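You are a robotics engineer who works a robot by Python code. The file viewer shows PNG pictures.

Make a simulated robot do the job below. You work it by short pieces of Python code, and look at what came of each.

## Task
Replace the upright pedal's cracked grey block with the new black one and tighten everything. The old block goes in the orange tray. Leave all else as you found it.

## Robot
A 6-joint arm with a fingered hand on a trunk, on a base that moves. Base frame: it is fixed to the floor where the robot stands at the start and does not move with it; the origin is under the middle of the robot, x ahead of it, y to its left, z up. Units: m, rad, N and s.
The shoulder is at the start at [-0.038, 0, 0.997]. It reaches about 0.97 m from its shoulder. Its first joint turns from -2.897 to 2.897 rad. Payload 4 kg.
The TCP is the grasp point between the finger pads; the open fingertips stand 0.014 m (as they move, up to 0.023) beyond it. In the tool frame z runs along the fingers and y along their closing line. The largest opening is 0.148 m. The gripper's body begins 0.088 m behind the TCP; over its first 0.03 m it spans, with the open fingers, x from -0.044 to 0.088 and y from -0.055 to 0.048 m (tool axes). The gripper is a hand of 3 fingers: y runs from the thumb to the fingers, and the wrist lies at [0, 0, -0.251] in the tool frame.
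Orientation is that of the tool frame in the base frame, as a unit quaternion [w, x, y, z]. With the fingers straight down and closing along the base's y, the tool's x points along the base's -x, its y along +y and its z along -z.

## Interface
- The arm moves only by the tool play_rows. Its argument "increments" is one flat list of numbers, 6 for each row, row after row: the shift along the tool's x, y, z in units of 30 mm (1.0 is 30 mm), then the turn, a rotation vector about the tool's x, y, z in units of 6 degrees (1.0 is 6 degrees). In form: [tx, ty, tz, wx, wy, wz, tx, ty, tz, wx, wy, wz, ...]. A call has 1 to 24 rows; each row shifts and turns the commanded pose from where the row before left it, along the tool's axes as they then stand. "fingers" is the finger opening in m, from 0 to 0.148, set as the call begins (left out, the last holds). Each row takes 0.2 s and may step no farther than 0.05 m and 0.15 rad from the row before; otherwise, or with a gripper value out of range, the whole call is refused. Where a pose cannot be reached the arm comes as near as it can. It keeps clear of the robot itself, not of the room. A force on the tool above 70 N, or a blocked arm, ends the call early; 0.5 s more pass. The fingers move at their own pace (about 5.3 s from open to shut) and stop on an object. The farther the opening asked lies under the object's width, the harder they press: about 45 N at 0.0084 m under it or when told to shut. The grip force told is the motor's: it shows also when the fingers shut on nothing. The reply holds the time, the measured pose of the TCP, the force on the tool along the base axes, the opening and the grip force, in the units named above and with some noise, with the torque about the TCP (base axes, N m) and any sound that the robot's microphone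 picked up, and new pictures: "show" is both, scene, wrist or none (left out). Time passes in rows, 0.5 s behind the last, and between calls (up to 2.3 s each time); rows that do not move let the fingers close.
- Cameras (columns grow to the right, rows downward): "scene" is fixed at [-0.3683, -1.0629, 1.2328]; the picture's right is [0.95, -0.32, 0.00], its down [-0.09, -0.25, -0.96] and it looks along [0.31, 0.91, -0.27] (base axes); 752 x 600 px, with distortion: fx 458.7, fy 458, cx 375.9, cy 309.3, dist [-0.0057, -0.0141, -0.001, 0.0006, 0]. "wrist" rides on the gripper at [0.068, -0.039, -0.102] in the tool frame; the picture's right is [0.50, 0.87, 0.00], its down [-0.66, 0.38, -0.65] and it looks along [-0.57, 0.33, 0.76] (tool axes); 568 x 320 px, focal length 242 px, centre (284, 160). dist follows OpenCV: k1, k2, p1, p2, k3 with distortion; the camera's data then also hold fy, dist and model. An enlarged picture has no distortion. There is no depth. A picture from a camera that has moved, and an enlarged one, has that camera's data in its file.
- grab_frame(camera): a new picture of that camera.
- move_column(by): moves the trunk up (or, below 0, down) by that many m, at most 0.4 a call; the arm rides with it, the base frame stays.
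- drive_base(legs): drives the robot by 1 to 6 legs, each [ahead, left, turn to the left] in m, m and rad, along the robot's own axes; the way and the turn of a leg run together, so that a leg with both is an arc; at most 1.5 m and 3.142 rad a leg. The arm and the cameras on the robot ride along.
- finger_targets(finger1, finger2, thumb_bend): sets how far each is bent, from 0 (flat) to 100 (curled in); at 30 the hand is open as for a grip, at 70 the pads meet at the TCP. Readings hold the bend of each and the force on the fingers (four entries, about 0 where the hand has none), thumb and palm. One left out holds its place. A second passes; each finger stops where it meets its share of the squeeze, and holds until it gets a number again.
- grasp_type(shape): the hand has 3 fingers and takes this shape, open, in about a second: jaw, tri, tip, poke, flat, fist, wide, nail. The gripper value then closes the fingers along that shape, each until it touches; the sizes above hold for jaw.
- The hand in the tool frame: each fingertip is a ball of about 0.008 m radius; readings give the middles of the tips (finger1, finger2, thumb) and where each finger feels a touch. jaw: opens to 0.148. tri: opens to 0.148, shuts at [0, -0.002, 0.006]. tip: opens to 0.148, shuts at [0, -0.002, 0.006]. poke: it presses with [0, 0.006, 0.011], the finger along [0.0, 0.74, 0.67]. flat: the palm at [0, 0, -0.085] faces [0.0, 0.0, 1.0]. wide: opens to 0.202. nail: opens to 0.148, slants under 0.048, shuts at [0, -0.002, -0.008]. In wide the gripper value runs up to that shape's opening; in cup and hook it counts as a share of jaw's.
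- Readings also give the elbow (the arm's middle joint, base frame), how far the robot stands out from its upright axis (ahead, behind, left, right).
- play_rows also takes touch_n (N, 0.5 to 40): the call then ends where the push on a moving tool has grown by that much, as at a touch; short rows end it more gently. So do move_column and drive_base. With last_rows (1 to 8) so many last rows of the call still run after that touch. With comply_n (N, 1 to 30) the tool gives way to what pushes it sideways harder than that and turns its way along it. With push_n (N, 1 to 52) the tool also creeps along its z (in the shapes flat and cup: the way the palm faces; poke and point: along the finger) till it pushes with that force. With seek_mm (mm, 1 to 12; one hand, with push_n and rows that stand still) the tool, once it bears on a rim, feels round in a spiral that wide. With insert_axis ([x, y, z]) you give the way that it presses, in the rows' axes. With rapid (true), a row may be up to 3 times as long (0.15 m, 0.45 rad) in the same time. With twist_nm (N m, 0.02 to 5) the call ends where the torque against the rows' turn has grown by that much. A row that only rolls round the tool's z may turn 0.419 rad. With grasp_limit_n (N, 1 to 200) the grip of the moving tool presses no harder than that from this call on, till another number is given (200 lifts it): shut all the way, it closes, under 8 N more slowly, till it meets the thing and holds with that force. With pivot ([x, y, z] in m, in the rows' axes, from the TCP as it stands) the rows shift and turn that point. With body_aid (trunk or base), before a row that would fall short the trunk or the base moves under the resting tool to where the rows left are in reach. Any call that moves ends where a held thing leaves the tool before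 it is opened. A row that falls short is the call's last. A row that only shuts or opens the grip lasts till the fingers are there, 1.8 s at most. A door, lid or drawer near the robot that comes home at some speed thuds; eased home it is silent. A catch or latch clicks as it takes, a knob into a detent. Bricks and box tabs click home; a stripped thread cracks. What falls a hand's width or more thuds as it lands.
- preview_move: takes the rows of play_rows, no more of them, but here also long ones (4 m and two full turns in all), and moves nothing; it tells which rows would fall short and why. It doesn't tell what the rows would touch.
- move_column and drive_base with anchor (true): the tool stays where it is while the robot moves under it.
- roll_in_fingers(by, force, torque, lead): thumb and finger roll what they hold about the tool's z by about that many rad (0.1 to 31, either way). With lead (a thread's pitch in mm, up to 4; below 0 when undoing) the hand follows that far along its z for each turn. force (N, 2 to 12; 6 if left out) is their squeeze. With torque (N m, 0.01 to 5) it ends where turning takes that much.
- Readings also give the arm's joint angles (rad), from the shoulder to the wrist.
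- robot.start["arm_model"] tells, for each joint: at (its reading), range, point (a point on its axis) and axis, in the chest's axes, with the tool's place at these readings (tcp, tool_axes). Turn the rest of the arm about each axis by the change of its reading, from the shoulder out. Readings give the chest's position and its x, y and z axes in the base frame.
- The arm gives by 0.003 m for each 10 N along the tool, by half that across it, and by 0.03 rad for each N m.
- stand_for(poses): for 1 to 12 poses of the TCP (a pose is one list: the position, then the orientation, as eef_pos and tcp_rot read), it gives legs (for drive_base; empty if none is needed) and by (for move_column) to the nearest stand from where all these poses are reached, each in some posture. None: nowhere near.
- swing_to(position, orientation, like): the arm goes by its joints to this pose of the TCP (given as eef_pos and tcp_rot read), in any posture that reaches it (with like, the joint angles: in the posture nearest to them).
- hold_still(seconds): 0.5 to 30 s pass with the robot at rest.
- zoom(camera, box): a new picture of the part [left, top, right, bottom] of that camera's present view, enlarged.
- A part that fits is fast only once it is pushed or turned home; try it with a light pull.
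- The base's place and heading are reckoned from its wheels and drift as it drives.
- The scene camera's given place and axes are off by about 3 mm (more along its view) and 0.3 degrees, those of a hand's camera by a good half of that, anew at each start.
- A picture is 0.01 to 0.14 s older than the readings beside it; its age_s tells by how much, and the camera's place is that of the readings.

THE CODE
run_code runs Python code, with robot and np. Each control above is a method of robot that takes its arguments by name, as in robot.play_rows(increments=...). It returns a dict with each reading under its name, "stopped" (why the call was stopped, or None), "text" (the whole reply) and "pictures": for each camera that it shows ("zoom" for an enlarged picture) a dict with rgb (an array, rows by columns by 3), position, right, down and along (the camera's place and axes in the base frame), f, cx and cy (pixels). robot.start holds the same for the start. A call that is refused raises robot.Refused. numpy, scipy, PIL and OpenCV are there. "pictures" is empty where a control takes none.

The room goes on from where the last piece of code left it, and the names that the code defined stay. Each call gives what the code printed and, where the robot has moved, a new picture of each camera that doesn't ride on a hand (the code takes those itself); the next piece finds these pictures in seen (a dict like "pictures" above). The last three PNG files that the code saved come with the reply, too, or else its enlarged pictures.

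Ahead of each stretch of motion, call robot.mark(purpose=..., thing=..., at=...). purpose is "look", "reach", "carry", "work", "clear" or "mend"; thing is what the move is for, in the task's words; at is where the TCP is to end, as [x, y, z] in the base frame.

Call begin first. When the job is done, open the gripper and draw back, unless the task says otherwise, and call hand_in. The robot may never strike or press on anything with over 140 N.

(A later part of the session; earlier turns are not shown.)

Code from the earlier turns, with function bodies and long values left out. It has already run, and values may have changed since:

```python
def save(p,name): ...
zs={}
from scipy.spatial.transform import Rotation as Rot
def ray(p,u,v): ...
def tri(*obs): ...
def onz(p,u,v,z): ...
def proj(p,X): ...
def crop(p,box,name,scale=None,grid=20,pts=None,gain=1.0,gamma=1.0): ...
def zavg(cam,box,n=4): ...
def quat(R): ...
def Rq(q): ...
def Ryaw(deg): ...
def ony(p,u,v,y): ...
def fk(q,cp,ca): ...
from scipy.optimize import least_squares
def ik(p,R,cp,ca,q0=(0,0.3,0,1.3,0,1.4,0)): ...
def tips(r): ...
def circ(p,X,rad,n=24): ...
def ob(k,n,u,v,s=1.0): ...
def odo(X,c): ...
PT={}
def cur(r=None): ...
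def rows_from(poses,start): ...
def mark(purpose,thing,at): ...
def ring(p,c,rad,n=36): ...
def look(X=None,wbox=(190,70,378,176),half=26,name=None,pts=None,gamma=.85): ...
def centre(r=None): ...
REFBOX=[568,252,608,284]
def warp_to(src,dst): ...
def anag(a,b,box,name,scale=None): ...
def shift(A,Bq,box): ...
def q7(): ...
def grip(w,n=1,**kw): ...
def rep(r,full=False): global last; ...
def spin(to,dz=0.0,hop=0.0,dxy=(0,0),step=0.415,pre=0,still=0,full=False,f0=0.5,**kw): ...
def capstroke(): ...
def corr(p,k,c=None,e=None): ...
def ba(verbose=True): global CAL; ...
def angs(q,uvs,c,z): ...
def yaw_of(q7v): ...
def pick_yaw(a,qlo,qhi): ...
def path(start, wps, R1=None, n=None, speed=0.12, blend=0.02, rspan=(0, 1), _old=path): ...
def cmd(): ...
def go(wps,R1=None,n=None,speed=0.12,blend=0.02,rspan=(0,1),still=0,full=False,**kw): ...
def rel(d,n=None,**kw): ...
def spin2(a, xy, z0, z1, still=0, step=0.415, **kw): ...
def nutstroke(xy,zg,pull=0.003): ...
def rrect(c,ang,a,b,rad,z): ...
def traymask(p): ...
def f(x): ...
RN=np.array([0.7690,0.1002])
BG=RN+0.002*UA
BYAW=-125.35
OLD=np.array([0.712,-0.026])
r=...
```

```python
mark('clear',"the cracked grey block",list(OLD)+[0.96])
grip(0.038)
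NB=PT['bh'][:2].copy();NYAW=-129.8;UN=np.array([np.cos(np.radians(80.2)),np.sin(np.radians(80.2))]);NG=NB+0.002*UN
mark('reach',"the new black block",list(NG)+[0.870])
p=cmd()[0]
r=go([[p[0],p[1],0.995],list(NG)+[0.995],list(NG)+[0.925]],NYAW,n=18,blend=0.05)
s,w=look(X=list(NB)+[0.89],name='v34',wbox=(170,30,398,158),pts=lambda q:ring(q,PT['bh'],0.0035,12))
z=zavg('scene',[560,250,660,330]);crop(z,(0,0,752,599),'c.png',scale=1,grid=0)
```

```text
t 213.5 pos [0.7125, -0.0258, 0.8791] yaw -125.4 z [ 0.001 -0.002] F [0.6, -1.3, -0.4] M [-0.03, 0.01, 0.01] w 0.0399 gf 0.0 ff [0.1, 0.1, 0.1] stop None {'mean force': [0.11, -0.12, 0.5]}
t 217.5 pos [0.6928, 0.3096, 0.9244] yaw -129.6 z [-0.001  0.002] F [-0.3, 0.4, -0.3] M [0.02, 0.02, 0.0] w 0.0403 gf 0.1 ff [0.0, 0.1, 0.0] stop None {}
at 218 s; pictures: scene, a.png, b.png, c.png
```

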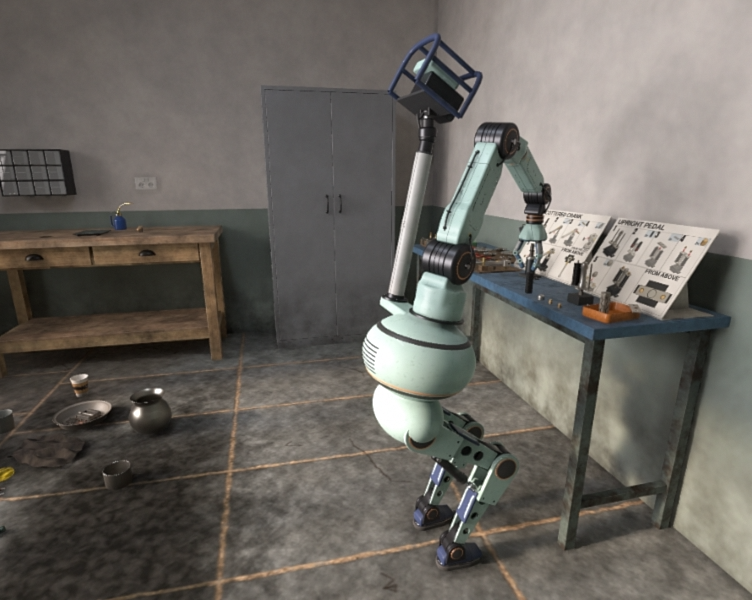

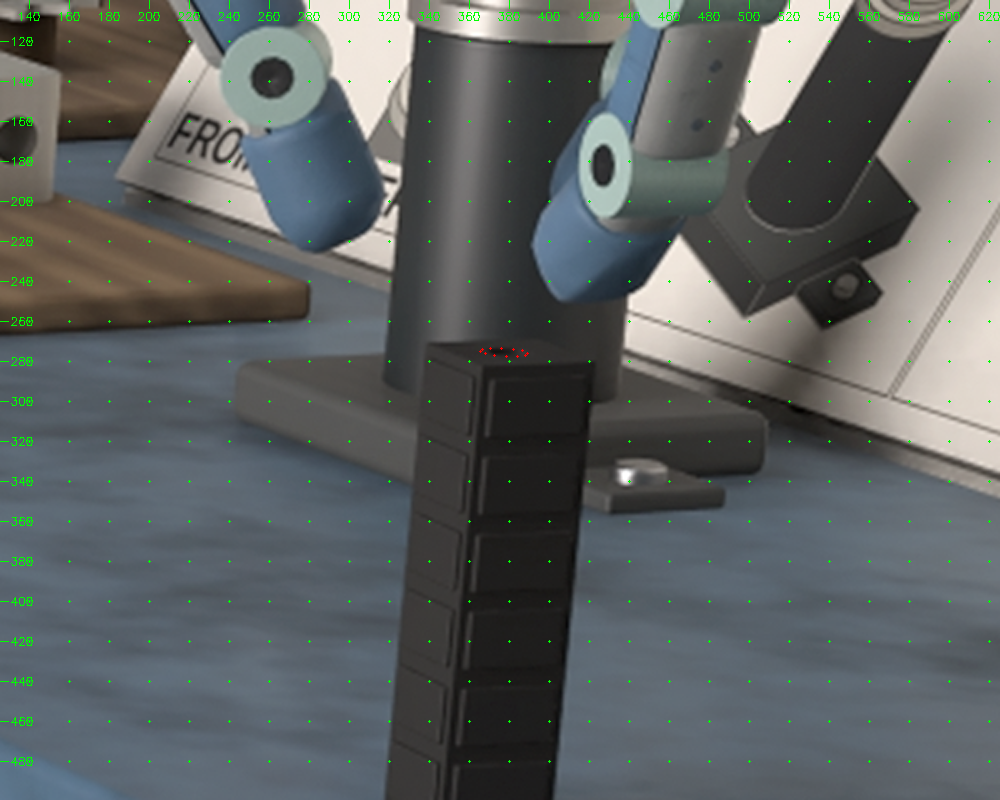

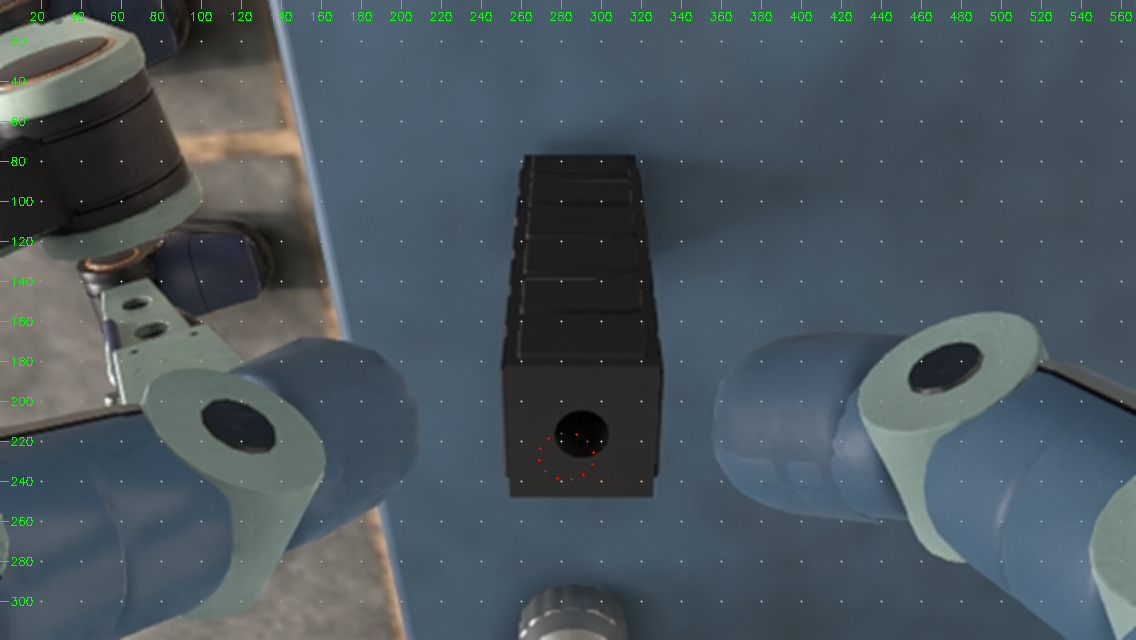

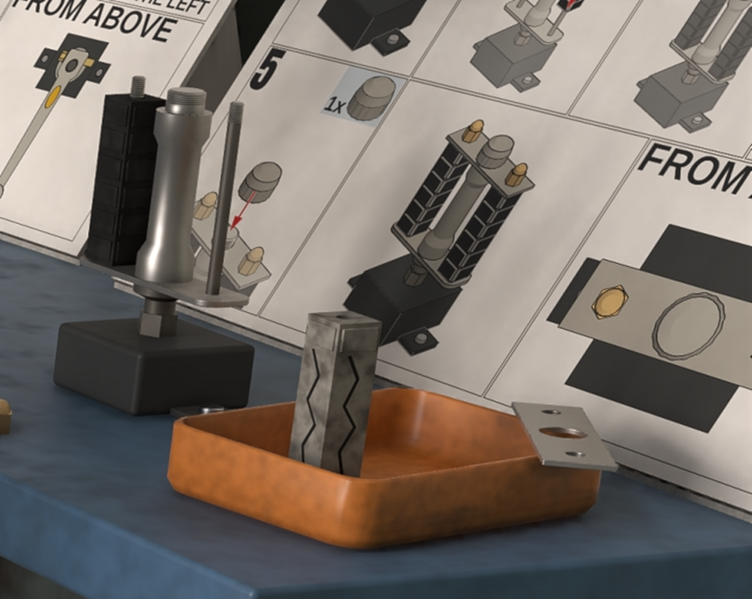

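```python
X=onz(w,290.2,216,0.896);a=onz(w,261.5,77,0.821);b=onz(w,317,77,0.821);print(X,a,b,np.linalg.norm(a-b),(a+b)/2-0.0094*np.r_[UN,0])
print([onz(w,*u,0.896) for u in [(252,182),(329,182),(326,247.5),(254.5,247.5)]],np.linalg.norm(onz(w,276.7,216,.896)-onz(w,303.7,216,.896)))
NG=X[:2]+0.003*UN
r=go(list(NG)+[0.870],NYAW,n=5)
if r['stopped'] is None and np.linalg.norm(r['contact_force'])<3:
    grip(0.012,grasp_limit_n=12);centre()
s,w=look(X=list(NB)+[0.86],name='v35',wbox=(150,45,418,196),gamma=.6)
```

```text
[0.6957 0.3111 0.896 ] [0.6882 0.322  0.821 ] [0.7067 0.3189 0.821 ] 0.018787312719024774 [0.6958 0.3112 0.821 ]
[array([0.688, 0.322, 0.896]), array([0.7066, 0.3189, 0.896 ]), array([0.7035, 0.3001, 0.896 ]), array([0.6849, 0.3032, 0.896 ])] 0.00687368547654912
t 219.0 pos [0.6955, 0.3142, 0.8689] yaw -129.4 z [-0.001  0.002] F [-1.0, 0.1, 0.4] M [0.02, 0.02, -0.03] w 0.0403 gf 0.1 ff [0.1, 0.0, 0.1] stop None {}
t 220.1 pos [0.6957, 0.3142, 0.8688] yaw -129.4 z [-0.001  0.002] F [0.3, 0.1, -0.4] M [-0.02, 0.01, 0.03] w 0.0246 gf 8.5 ff [8.0, 8.4, 8.1] stop None {'mean force': [0.04, -0.15, -0.23], 'touch': [[0.0126, 0.0042, 0.0053], [-0.0102, 0.0052, 0.0049], [0.0014, -0.0127, 0.0051]]}
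tips [[0.0143, 0.0091, 0.0052], [-0.0149, 0.0075, 0.004], [-0.0001, -0.0183, 0.0059]] centre(tool) [ 0.0002 -0.001 ] rad 0.0173 world [0.6951 0.315  0.8638]
at 220 s; pictures: scene, a.png, b.png
```

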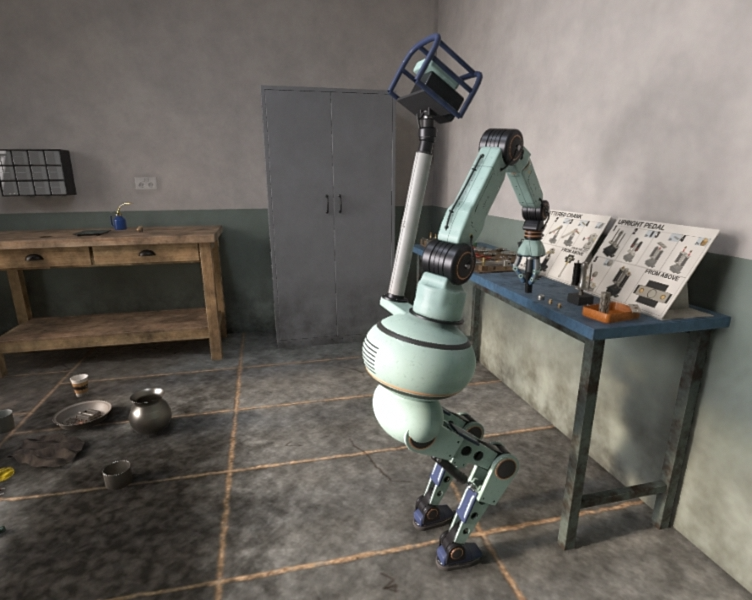

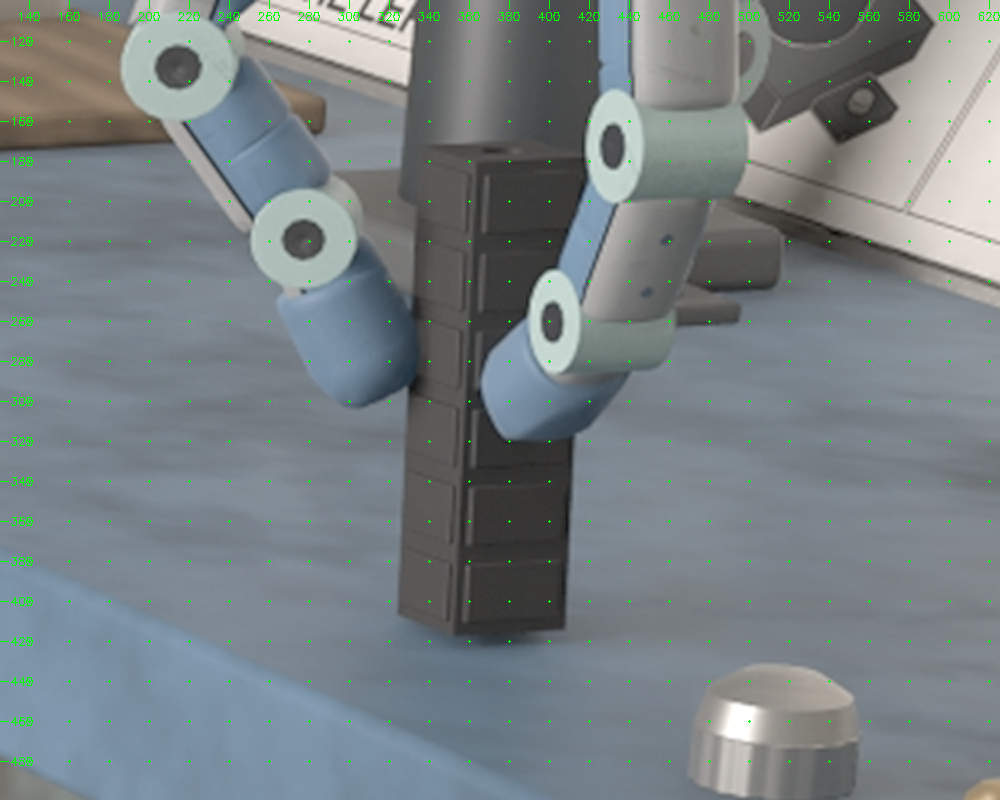

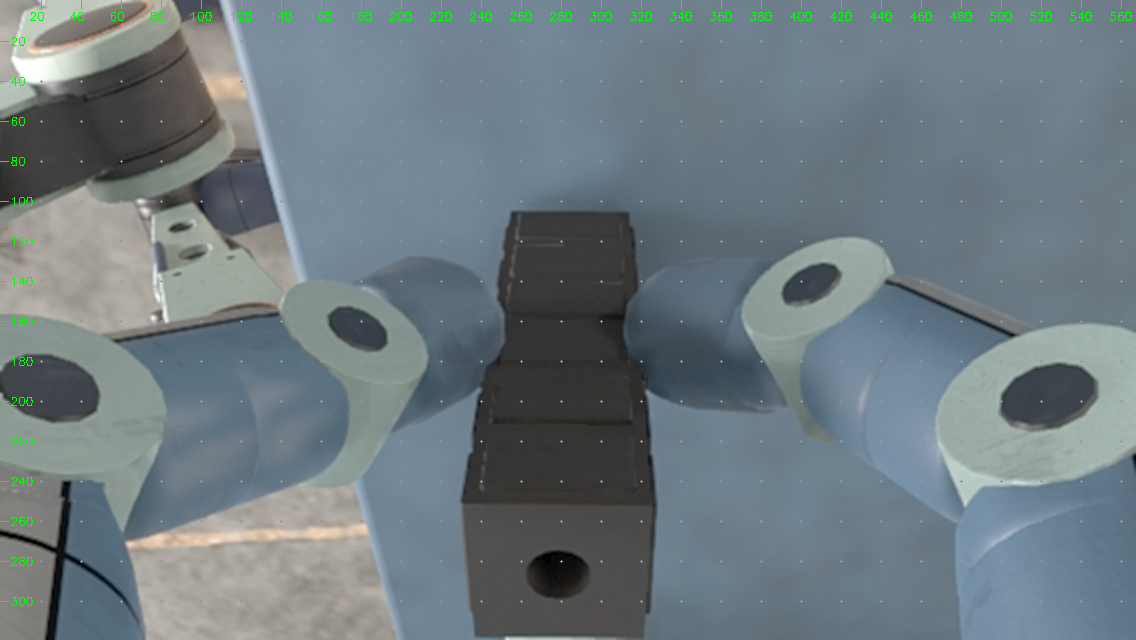

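```python
A_=0.00945;H_=0.075
BP=dict(tl=(-A_,A_,H_),tr=(A_,A_,H_),tr2=(A_,-A_,H_),tl2=(-A_,-A_,H_),bl=(-A_,A_,0),br=(A_,A_,0),bl2=(-A_,-A_,0),br2=(A_,-A_,0),h=(0,0,H_))
def fitpose(model,w,s,wo,so,p0,yaw0,sig=8):
    def pose(x): return x[:3],Rot.from_rotvec([x[3],x[4],0]).as_matrix()@Rot.from_euler('z',x[5]).as_matrix()
    def f(x):
        p,R=pose(x)
        return np.concatenate([proj(w,p+R@model[k])-u for k,u in wo.items()]+[proj(s,p+R@model[k])+x[6:8]-u for k,u in so.items()]+[x[6:8]/sig])
    sol=least_squares(f,np.r_[p0,0,0,np.radians(yaw0),0,0],x_scale=[.001]*3+[.01]*3+[1,1])
    p,R=pose(sol.x);print('pos',p,'axis',R[:,2],'yaw',round(np.degrees(sol.x[5]),2),'scene off',sol.x[6:8],'rms',round(np.sqrt(np.mean(sol.fun**2)),2));return p,R
bp,bR=fitpose(BP,w,s,dict(tl=(232,251.5),tr=(326,252),tr2=(321,318),tl2=(237,317.5),bl=(255,105.5),br=(314,106),h=(278.5,286.5)),dict(bl=(325,406.5),bl2=(353,417),br2=(408,413.5),tl=(337,171.5),tl2=(364,181.5),h=(374,174.5)),[0.6957,0.311,0.821],-9.8)
p,R=cur();inh=(R.T@(bp-p),R.T@bR);print(inh)
def hand_for(inh,pos,yaw):
    Rb=Rot.from_euler('z',yaw,degrees=True).as_matrix();R=Rb@inh[1].T;return np.array(pos)-R@inh[0],R
print(hand_for(inh,list(RN)+[0.968],-5.35))
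```

```text
pos [0.6958 0.3103 0.8237] axis [-0.0051  0.0601  0.9982] yaw -9.6 scene off [-2.0274  0.4911] rms 0.95
(array([-0.003 ,  0.0026,  0.0451]), array([[ 0.4978,  0.8662,  0.044 ],
       [ 0.8671, -0.4961, -0.0439],
       [-0.0162,  0.06  , -0.9981]]))
(array([0.769 , 0.1014, 1.0132]), array([[ 0.5764,  0.8171, -0.0106],
       [ 0.816 , -0.5748,  0.0613],
       [ 0.044 , -0.0439, -0.9981]]))
at 220 s; pictures: none, as the robot has not moved
```

```python
hp,hR=hand_for(inh,list(RN)+[0.969],-5.35)
mark('carry',"the new black block",hand_for(inh,list(RN)+[0.877],-5.35)[0])
p=cmd()[0]
r=go([[p[0],p[1],0.93],[p[0]+0.01,p[1]-0.03,1.045],[hp[0],hp[1],1.045],hp],hR,n=17,blend=0.04,rspan=(0.15,0.9));centre()
s,w=look(X=list(RN)+[0.998],name='v36',wbox=(150,50,418,201),gamma=.6,pts=lambda q:ring(q,list(RN)+[0.961],0.003,12))
```

```text
t 224.0 pos [0.7677, 0.1007, 1.0125] yaw -125.2 z [-0.012  0.062] F [0.3, -0.3, -0.1] M [0.02, 0.01, 0.01] w 0.0239 gf 9.0 ff [7.0, 5.8, 7.5] stop None {'touch': [[0.012, 0.0044, 0.0052], [-0.0093, 0.0038, 0.0047], [0.0026, -0.0131, 0.0051]]}
tips [[0.0161, 0.0084, 0.0052], [-0.0149, 0.0075, 0.004], [-0.0001, -0.0183, 0.0059]] centre(tool) [ 0.0008 -0.0006] rad 0.0177 world [0.7676 0.1021 1.0075]
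at 224 s; pictures: scene, a.png, b.png
```

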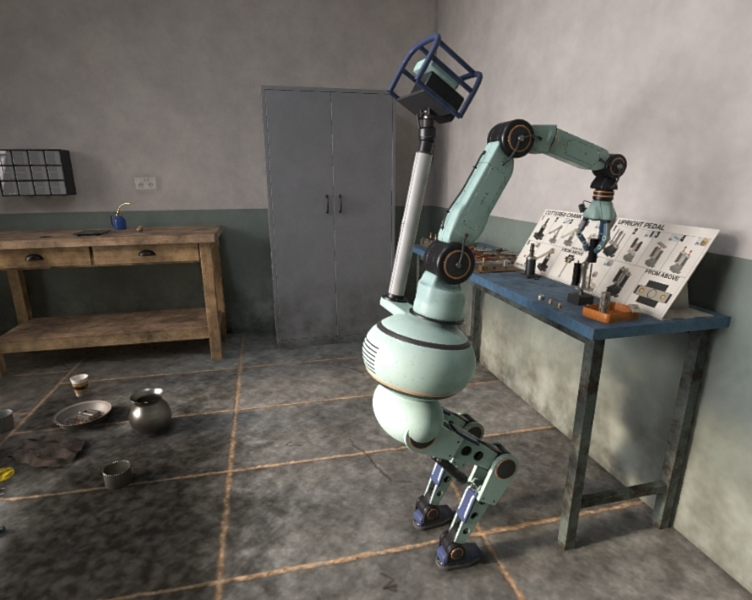

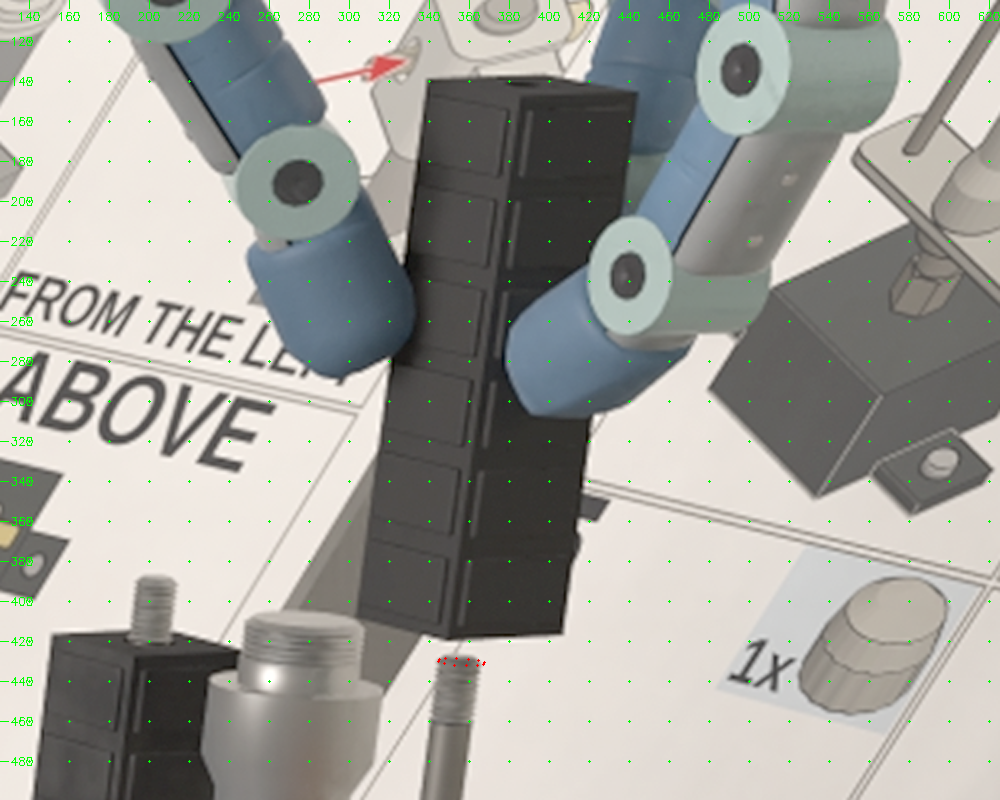

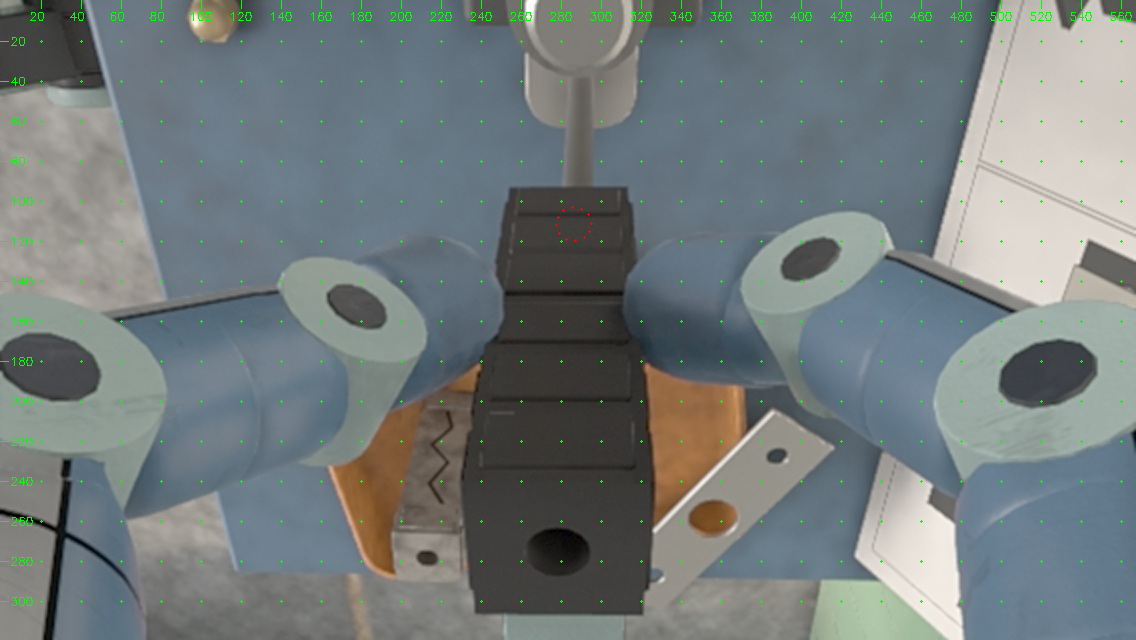

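```python
bp,bR=fitpose(BP,w,s,dict(tl=(232,239.5),tr=(326,240),tr2=(321,306.5),tl2=(237,305.5),bl=(254.5,93),br=(313,93.3),h=(278.5,275)),dict(bl=(304,410),bl2=(350,418.5),br2=(407,416),tl=(339,139.5),tl2=(386,147),tr2=(443.5,145.5),h=(389,141.5)),list(RN)+[0.967],-5.35)
def lateral(p,X,du):
    # horizontal direction and amount (m) that shift X by du px, measured across the picture of the vertical through X
    J=np.array([(proj(p,np.array(X)+e*1e-4)-proj(p,X))/1e-4 for e in np.eye(3)]).T
    g=J[0,:2]-J[0,2]/J[1,2]*J[1,:2];return g,du
def offset(X,s,dus,w,duw):
    A=np.array([lateral(s,X,dus)[0],lateral(w,X,duw)[0]]);return np.linalg.solve(A,[dus,duw])
d=offset(list(RN)+[0.963],s,0.2,w,4.7);print('move',d,'cmd',cmd()[0],'meas',cur()[0])
z=zavg('scene',REFBOX);crop(z,(340,160,540,330),'c.png',grid=10,gamma=.6)
```

```text
pos [0.7682 0.1004 0.9687] axis [ 0.0045 -0.0003  1.    ] yaw -4.87 scene off [-0.8645  7.9511] rms 0.85
move [0.0018 0.0018] cmd [0.7692 0.101  1.0142] meas [0.7677 0.1007 1.0125]
at 224 s; pictures: scene, c.png
```

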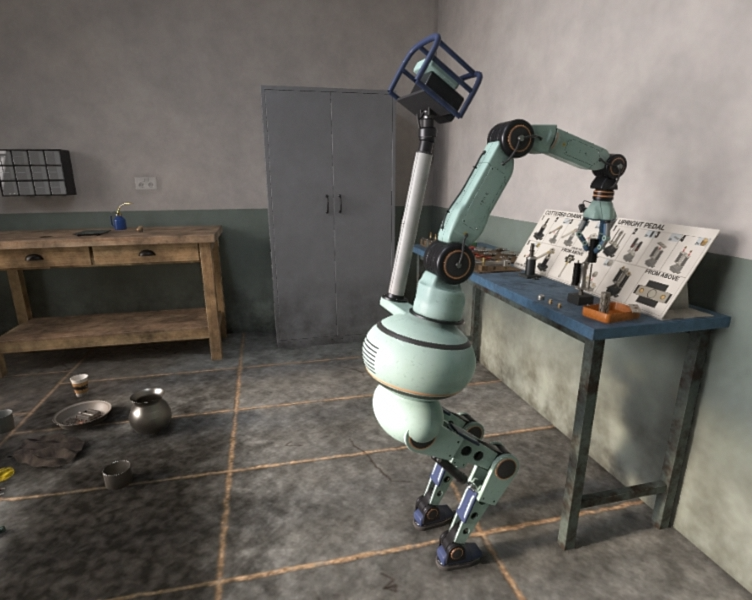

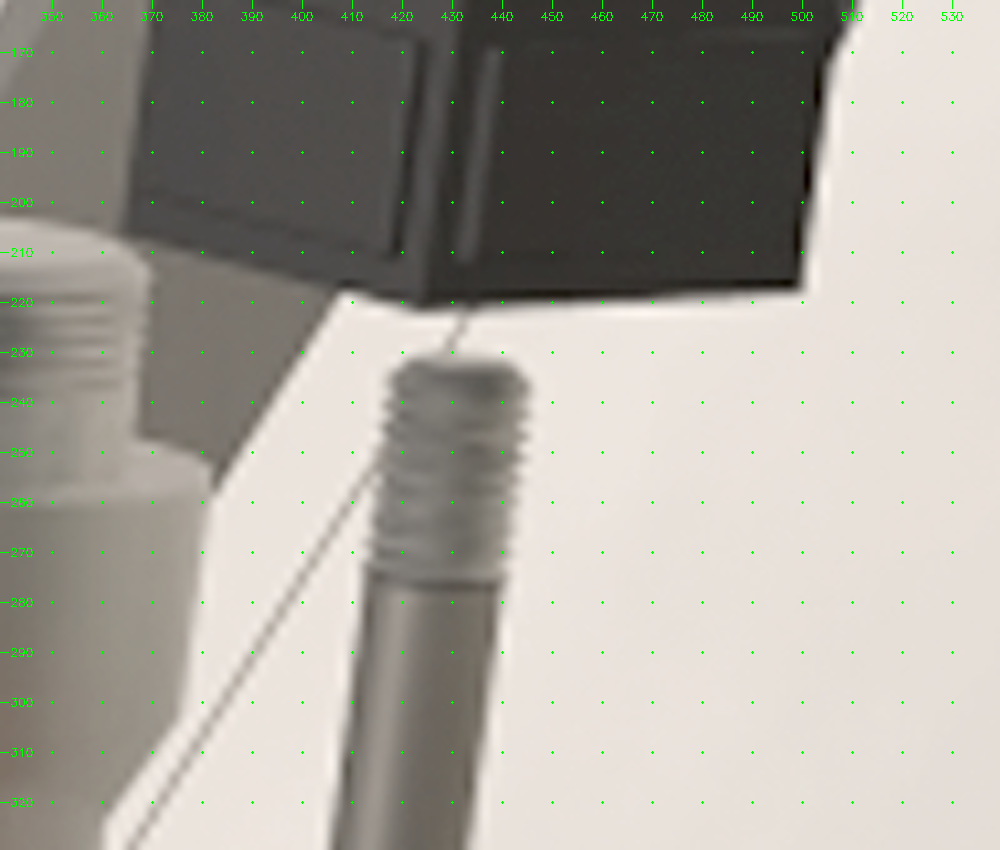

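```python
r=go([0.7700,0.1020,1.0105],None,n=3)
def blockcheck():
    z=zavg('scene',REFBOX);crop(z,(340,160,540,330),'c.png',grid=10,gamma=.6)
    w=zavg('wrist',(237,62,331,115));crop(w,(150,0,420,260),'b.png',grid=10,gamma=.6,scale=3)
    return corr(z,'s'),corr(w,'w')
s,w=blockcheck()
```

```text
t 224.9 pos [0.7699, 0.1024, 1.0111] yaw -125.2 z [-0.012  0.062] F [0.3, -0.3, -0.2] M [0.01, 0.01, -0.04] w 0.0239 gf 9.5 ff [7.0, 5.6, 7.6] stop None {'touch': [[0.0124, 0.0041, 0.0047], [-0.011, 0.005, 0.0045], [0.0016, -0.0135, 0.0055]]}
at 225 s; pictures: scene, c.png, b.png
```

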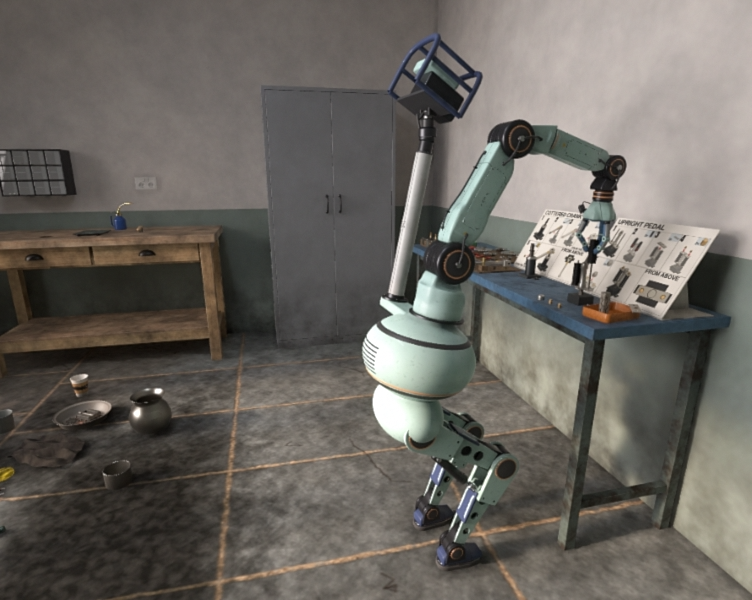

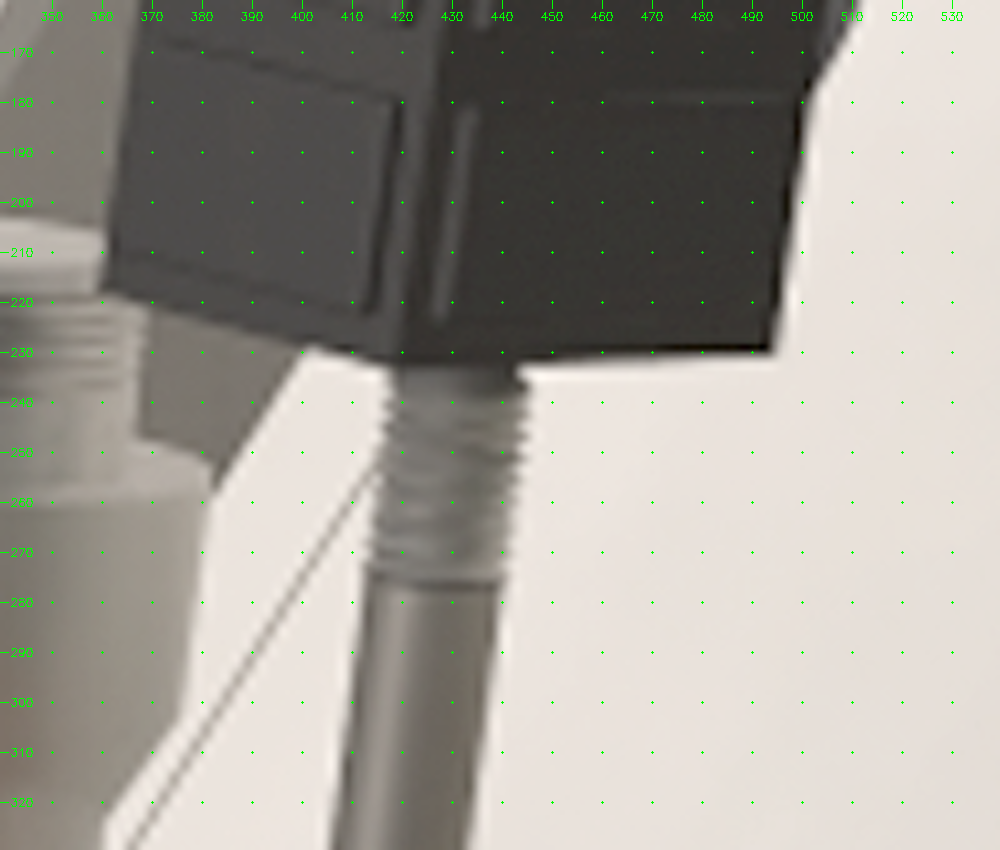

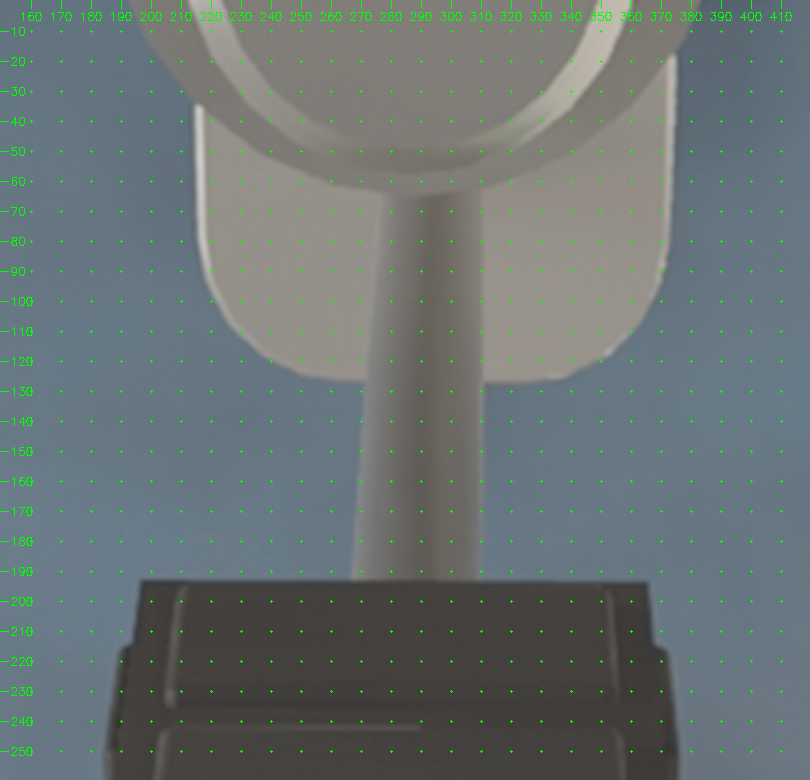

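```python
p=cmd()[0];q=p+[0.0003,-0.0013,0]
st=cmd();inc=rows_from([(q,st[1]),(q,st[1])]+[(q-[0,0,0.002*i],st[1]) for i in range(1,7)],st)
r=rep(robot.play_rows(increments=inc,touch_n=3))
s,w=blockcheck()
```

```text
t 227.0 pos [0.769, 0.1017, 0.9978] yaw -125.2 z [-0.012  0.062] F [0.1, 0.0, -0.8] M [0.03, -0.01, -0.03] w 0.0244 gf 11.6 ff [9.9, 7.0, 10.4] stop None {'touch': [[0.012, 0.0044, 0.0055], [-0.0097, 0.0053, 0.0054], [0.0021, -0.0143, 0.005]]}
at 227 s; pictures: scene, c.png, b.png
```

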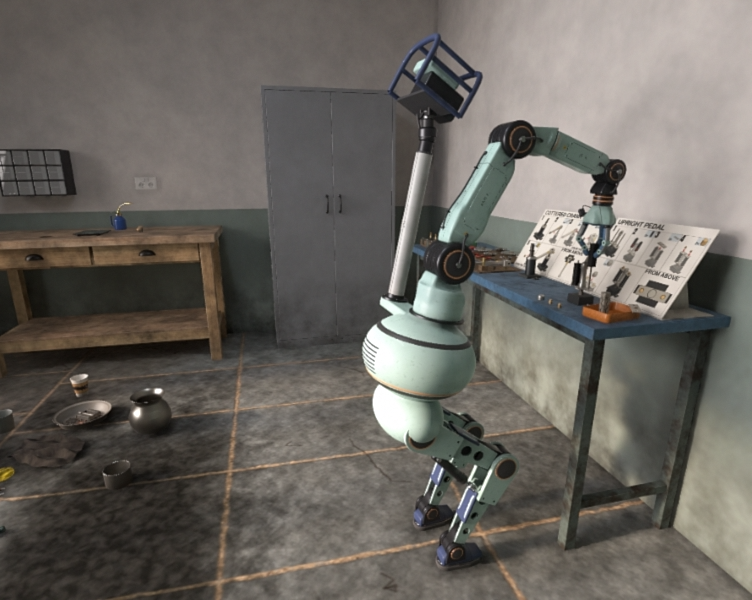

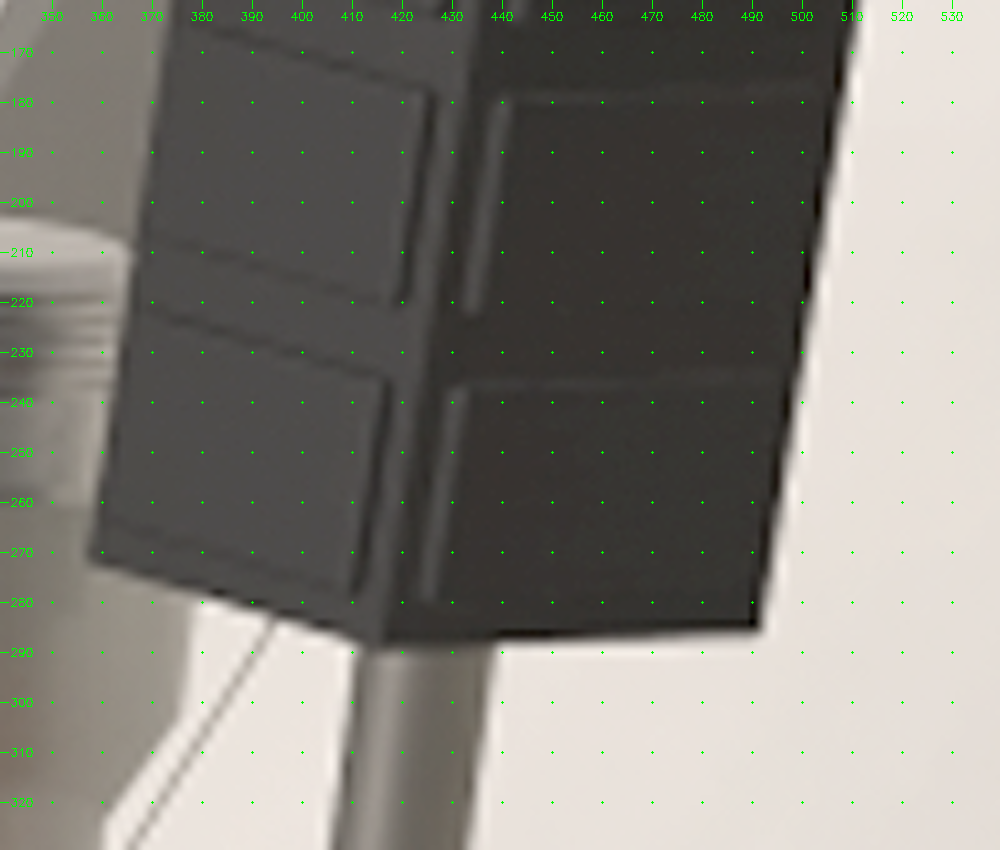

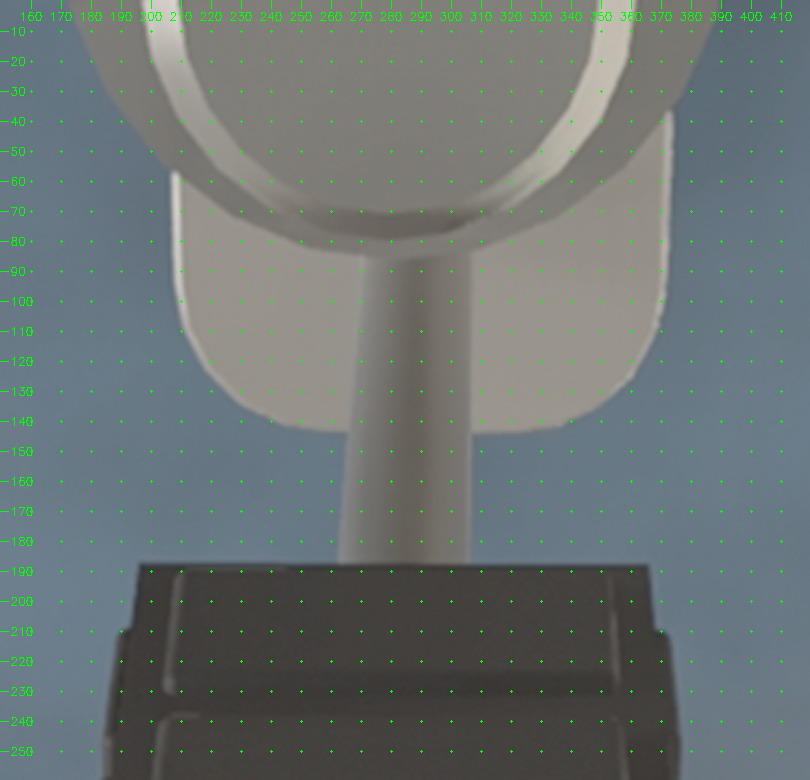

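```python
r=rel([0,0,-0.080],n=17,touch_n=5);centre()
s,w=look(X=list(RN)+[0.92],name='v37',wbox=(150,80,418,231),gamma=.6)
```

```text
t 231.2 pos [0.7704, 0.1018, 0.9237] yaw -125.1 z [-0.012  0.062] F [0.4, -0.4, 1.5] M [-0.01, 0.0, -0.03] w 0.0242 gf 11.8 ff [10.5, 7.3, 10.9] stop stopped in row 17: the force on the tool changed by as much as was asked; the commanded pose now lies on the row's line, as far along as the tool got {'touch': [[0.0129, 0.0042, 0.0056], [-0.0104, 0.0047, 0.0052], [0.0027, -0.0145, 0.0058]], 'stopped in row 17': "the force on the tool changed by as much as was asked; the commanded pose now lies on the row's line, as far along as the tool got"}
tips [[0.0148, 0.0077, 0.0047], [-0.0149, 0.0075, 0.004], [-0.0001, -0.0183, 0.0059]] centre(tool) [ 0.     -0.0011] rad 0.0172 world [0.7695 0.1027 0.9189]
at 231 s; pictures: scene, a.png, b.png
```

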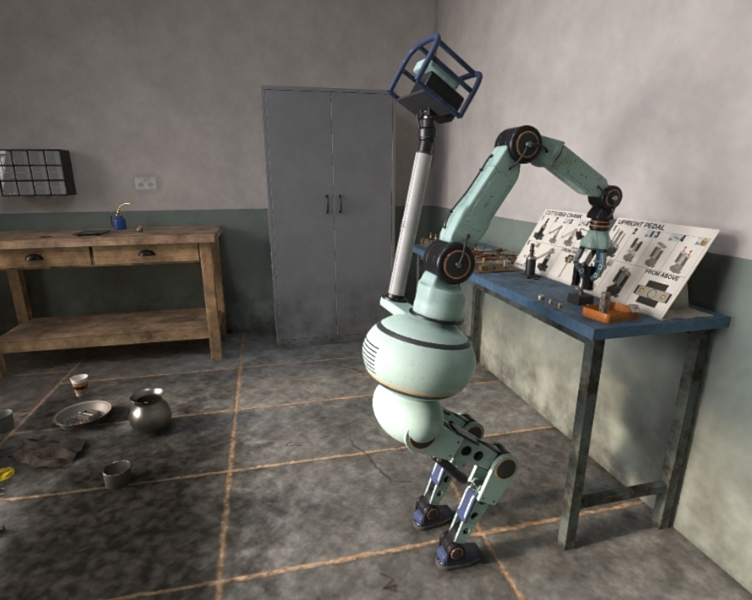

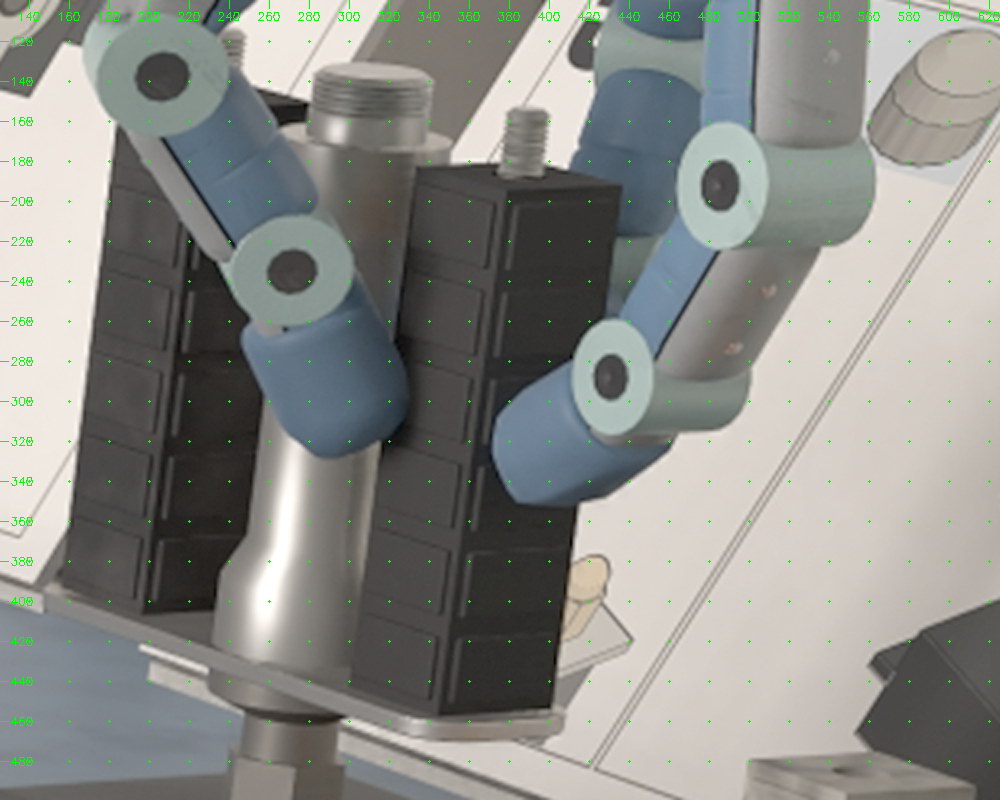

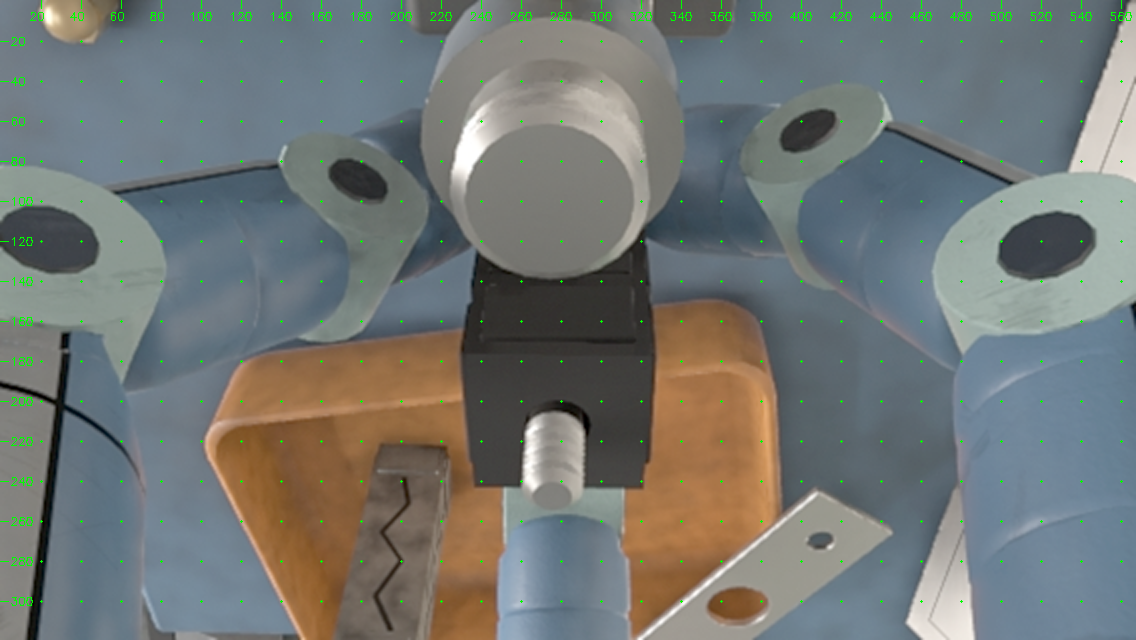

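```python
q=corr(zs['v29w'],'w');cs=np.array([onz(q,*u,0.8512) for u in [(303,21),(378,71.5),(240,276),(180,251.5)]]);pc=cs.mean(0);d=(cs[0]+cs[1]-cs[2]-cs[3])/2
print(cs,pc,np.linalg.norm(d),np.degrees(np.arctan2(d[1],d[0]))-180)
PYAW2=float(np.degrees(np.arctan2(d[1],d[0]))-180);ty=Ryaw(PYAW2)[:2,1];PG2=pc[:2]+0.0072*ty;print(PG2)
mark('clear',"the new black block",list(RN)+[1.0])
grip(0.038)
mark('reach',"the pedal's top plate",list(PG2)+[0.8555])
p=cmd()[0]
r=go([p[0],p[1],0.985],None,n=5)
r=go([[p[0],p[1],1.005],[PG2[0]-0.003,PG2[1]+0.015,1.005],list(PG2)+[0.94],list(PG2)+[0.874]],Ryaw(PYAW2),n=14,blend=0.035,fingers=0.054)
s,w=look(name='v38',wbox=(130,10,438,183),pts=lambda q:[proj(q,c) for c in cs])
z=zavg('scene',[553,252,623,308]);crop(z,(100,0,600,599),'c.png',scale=1,grid=0,gamma=.7)
```

```text
[[ 0.8201 -0.0168  0.8512]
 [ 0.8402 -0.0338  0.8512]
 [ 0.7807 -0.105   0.8512]
 [ 0.7603 -0.0883  0.8512]] [ 0.8003 -0.061   0.8512] 0.09303673803527125 -129.88548721930601
[ 0.8058 -0.0656]
t 232.3 pos [0.7704, 0.1018, 0.9232] yaw -125.1 z [-0.012  0.062] F [-0.2, 1.1, 0.5] M [-0.03, 0.0, 0.0] w 0.0378 gf 0.1 ff [0.1, 0.0, 0.0] stop None {'mean force': [0.17, -0.06, 0.91]}
t 233.7 pos [0.7702, 0.1006, 0.9862] yaw -125.1 z [-0.012  0.062] F [0.4, -0.2, 0.6] M [0.02, 0.03, -0.02] w 0.0375 gf 0.2 ff [0.0, 0.0, 0.1] stop None {}
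t 236.8 pos [0.8063, -0.0651, 0.8732] yaw -129.9 z [-0.003  0.001] F [0.6, 1.0, 0.0] M [-0.03, 0.0, 0.0] w 0.0536 gf 0.1 ff [0.1, 0.0, 0.0] stop None {}
at 237 s; pictures: scene, a.png, b.png, c.png
```

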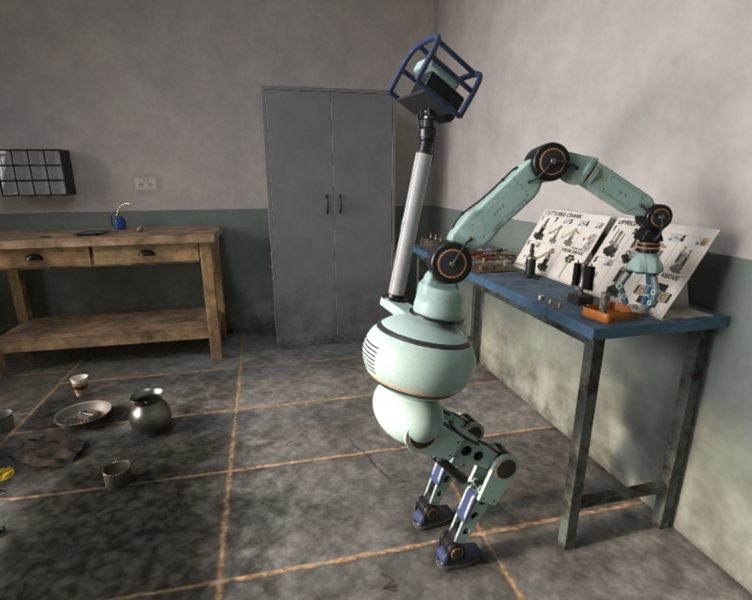

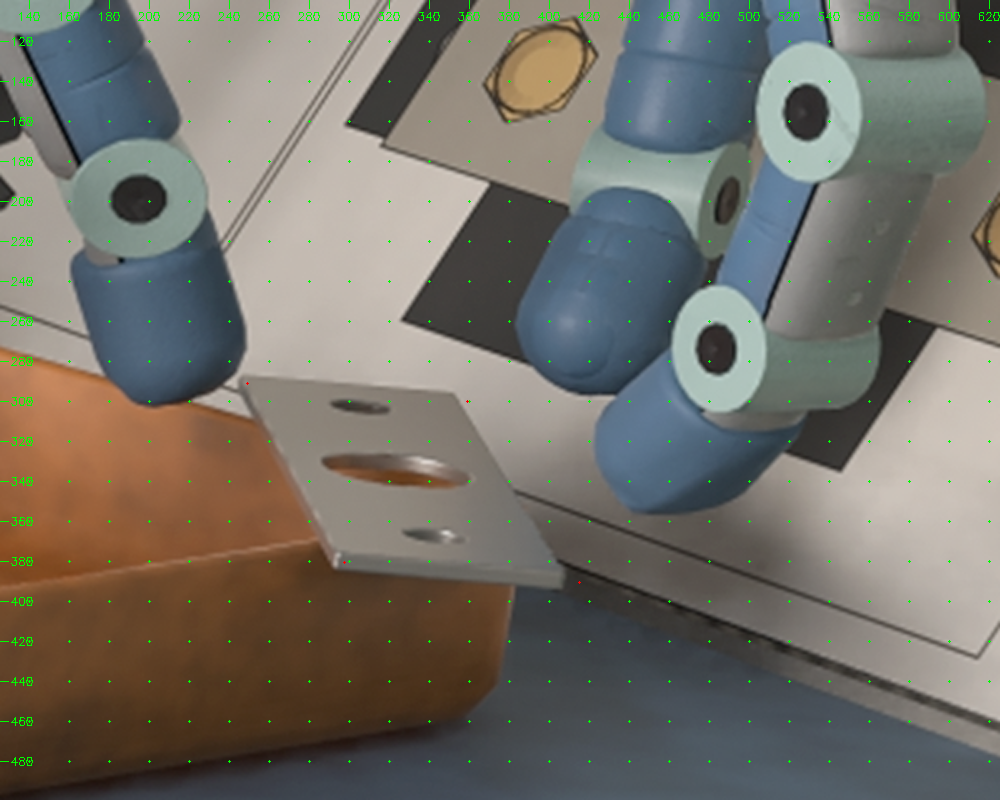

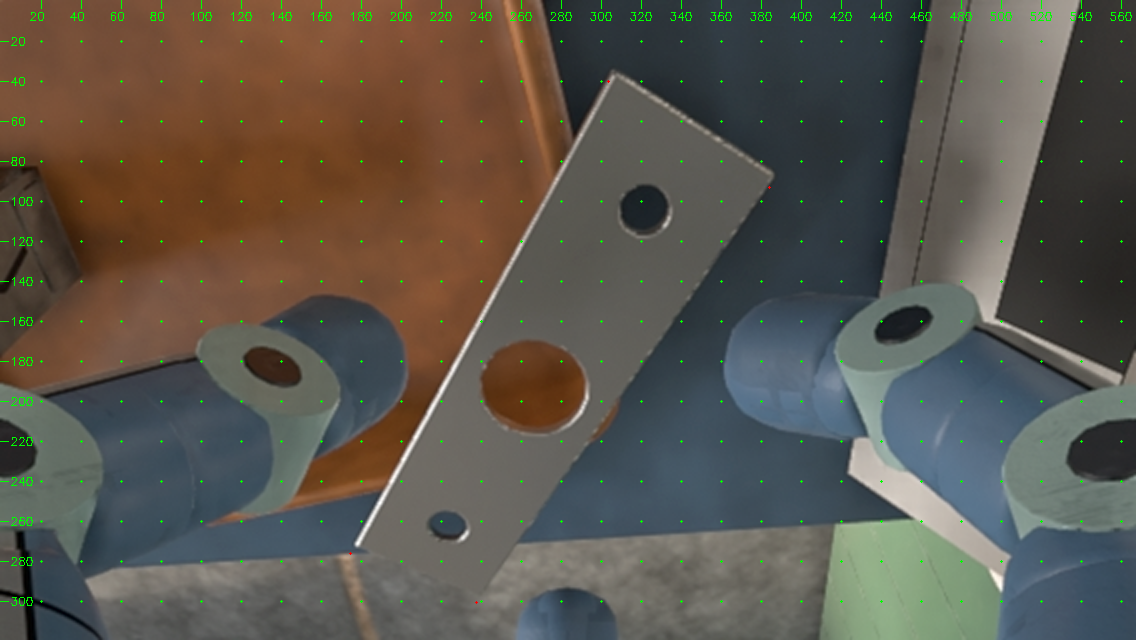

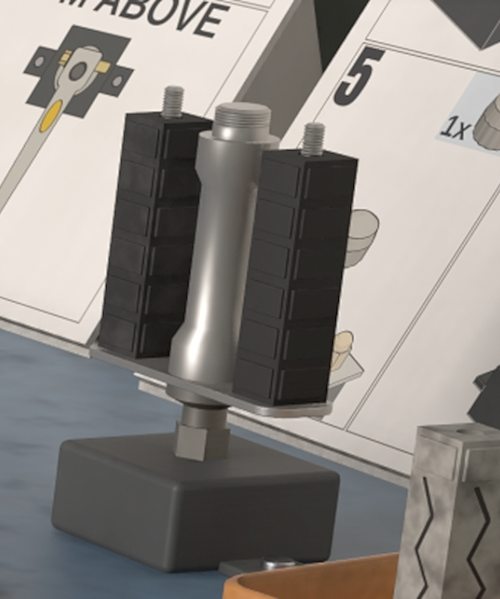

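```python
PG2=PG2+[0.0006,0.0007]
r=go(list(PG2)+[0.8557],Ryaw(PYAW2),n=4)
s,w=look(name='v39',wbox=(130,30,438,203))
```

```text
t 237.9 pos [0.8057, -0.0649, 0.8554] yaw -129.9 z [-0.003  0.001] F [0.2, 0.4, -0.6] M [0.01, -0.01, 0.0] w 0.0536 gf 0.1 ff [0.0, 0.0, 0.0] stop None {}
at 238 s; pictures: scene, a.png, b.png
```

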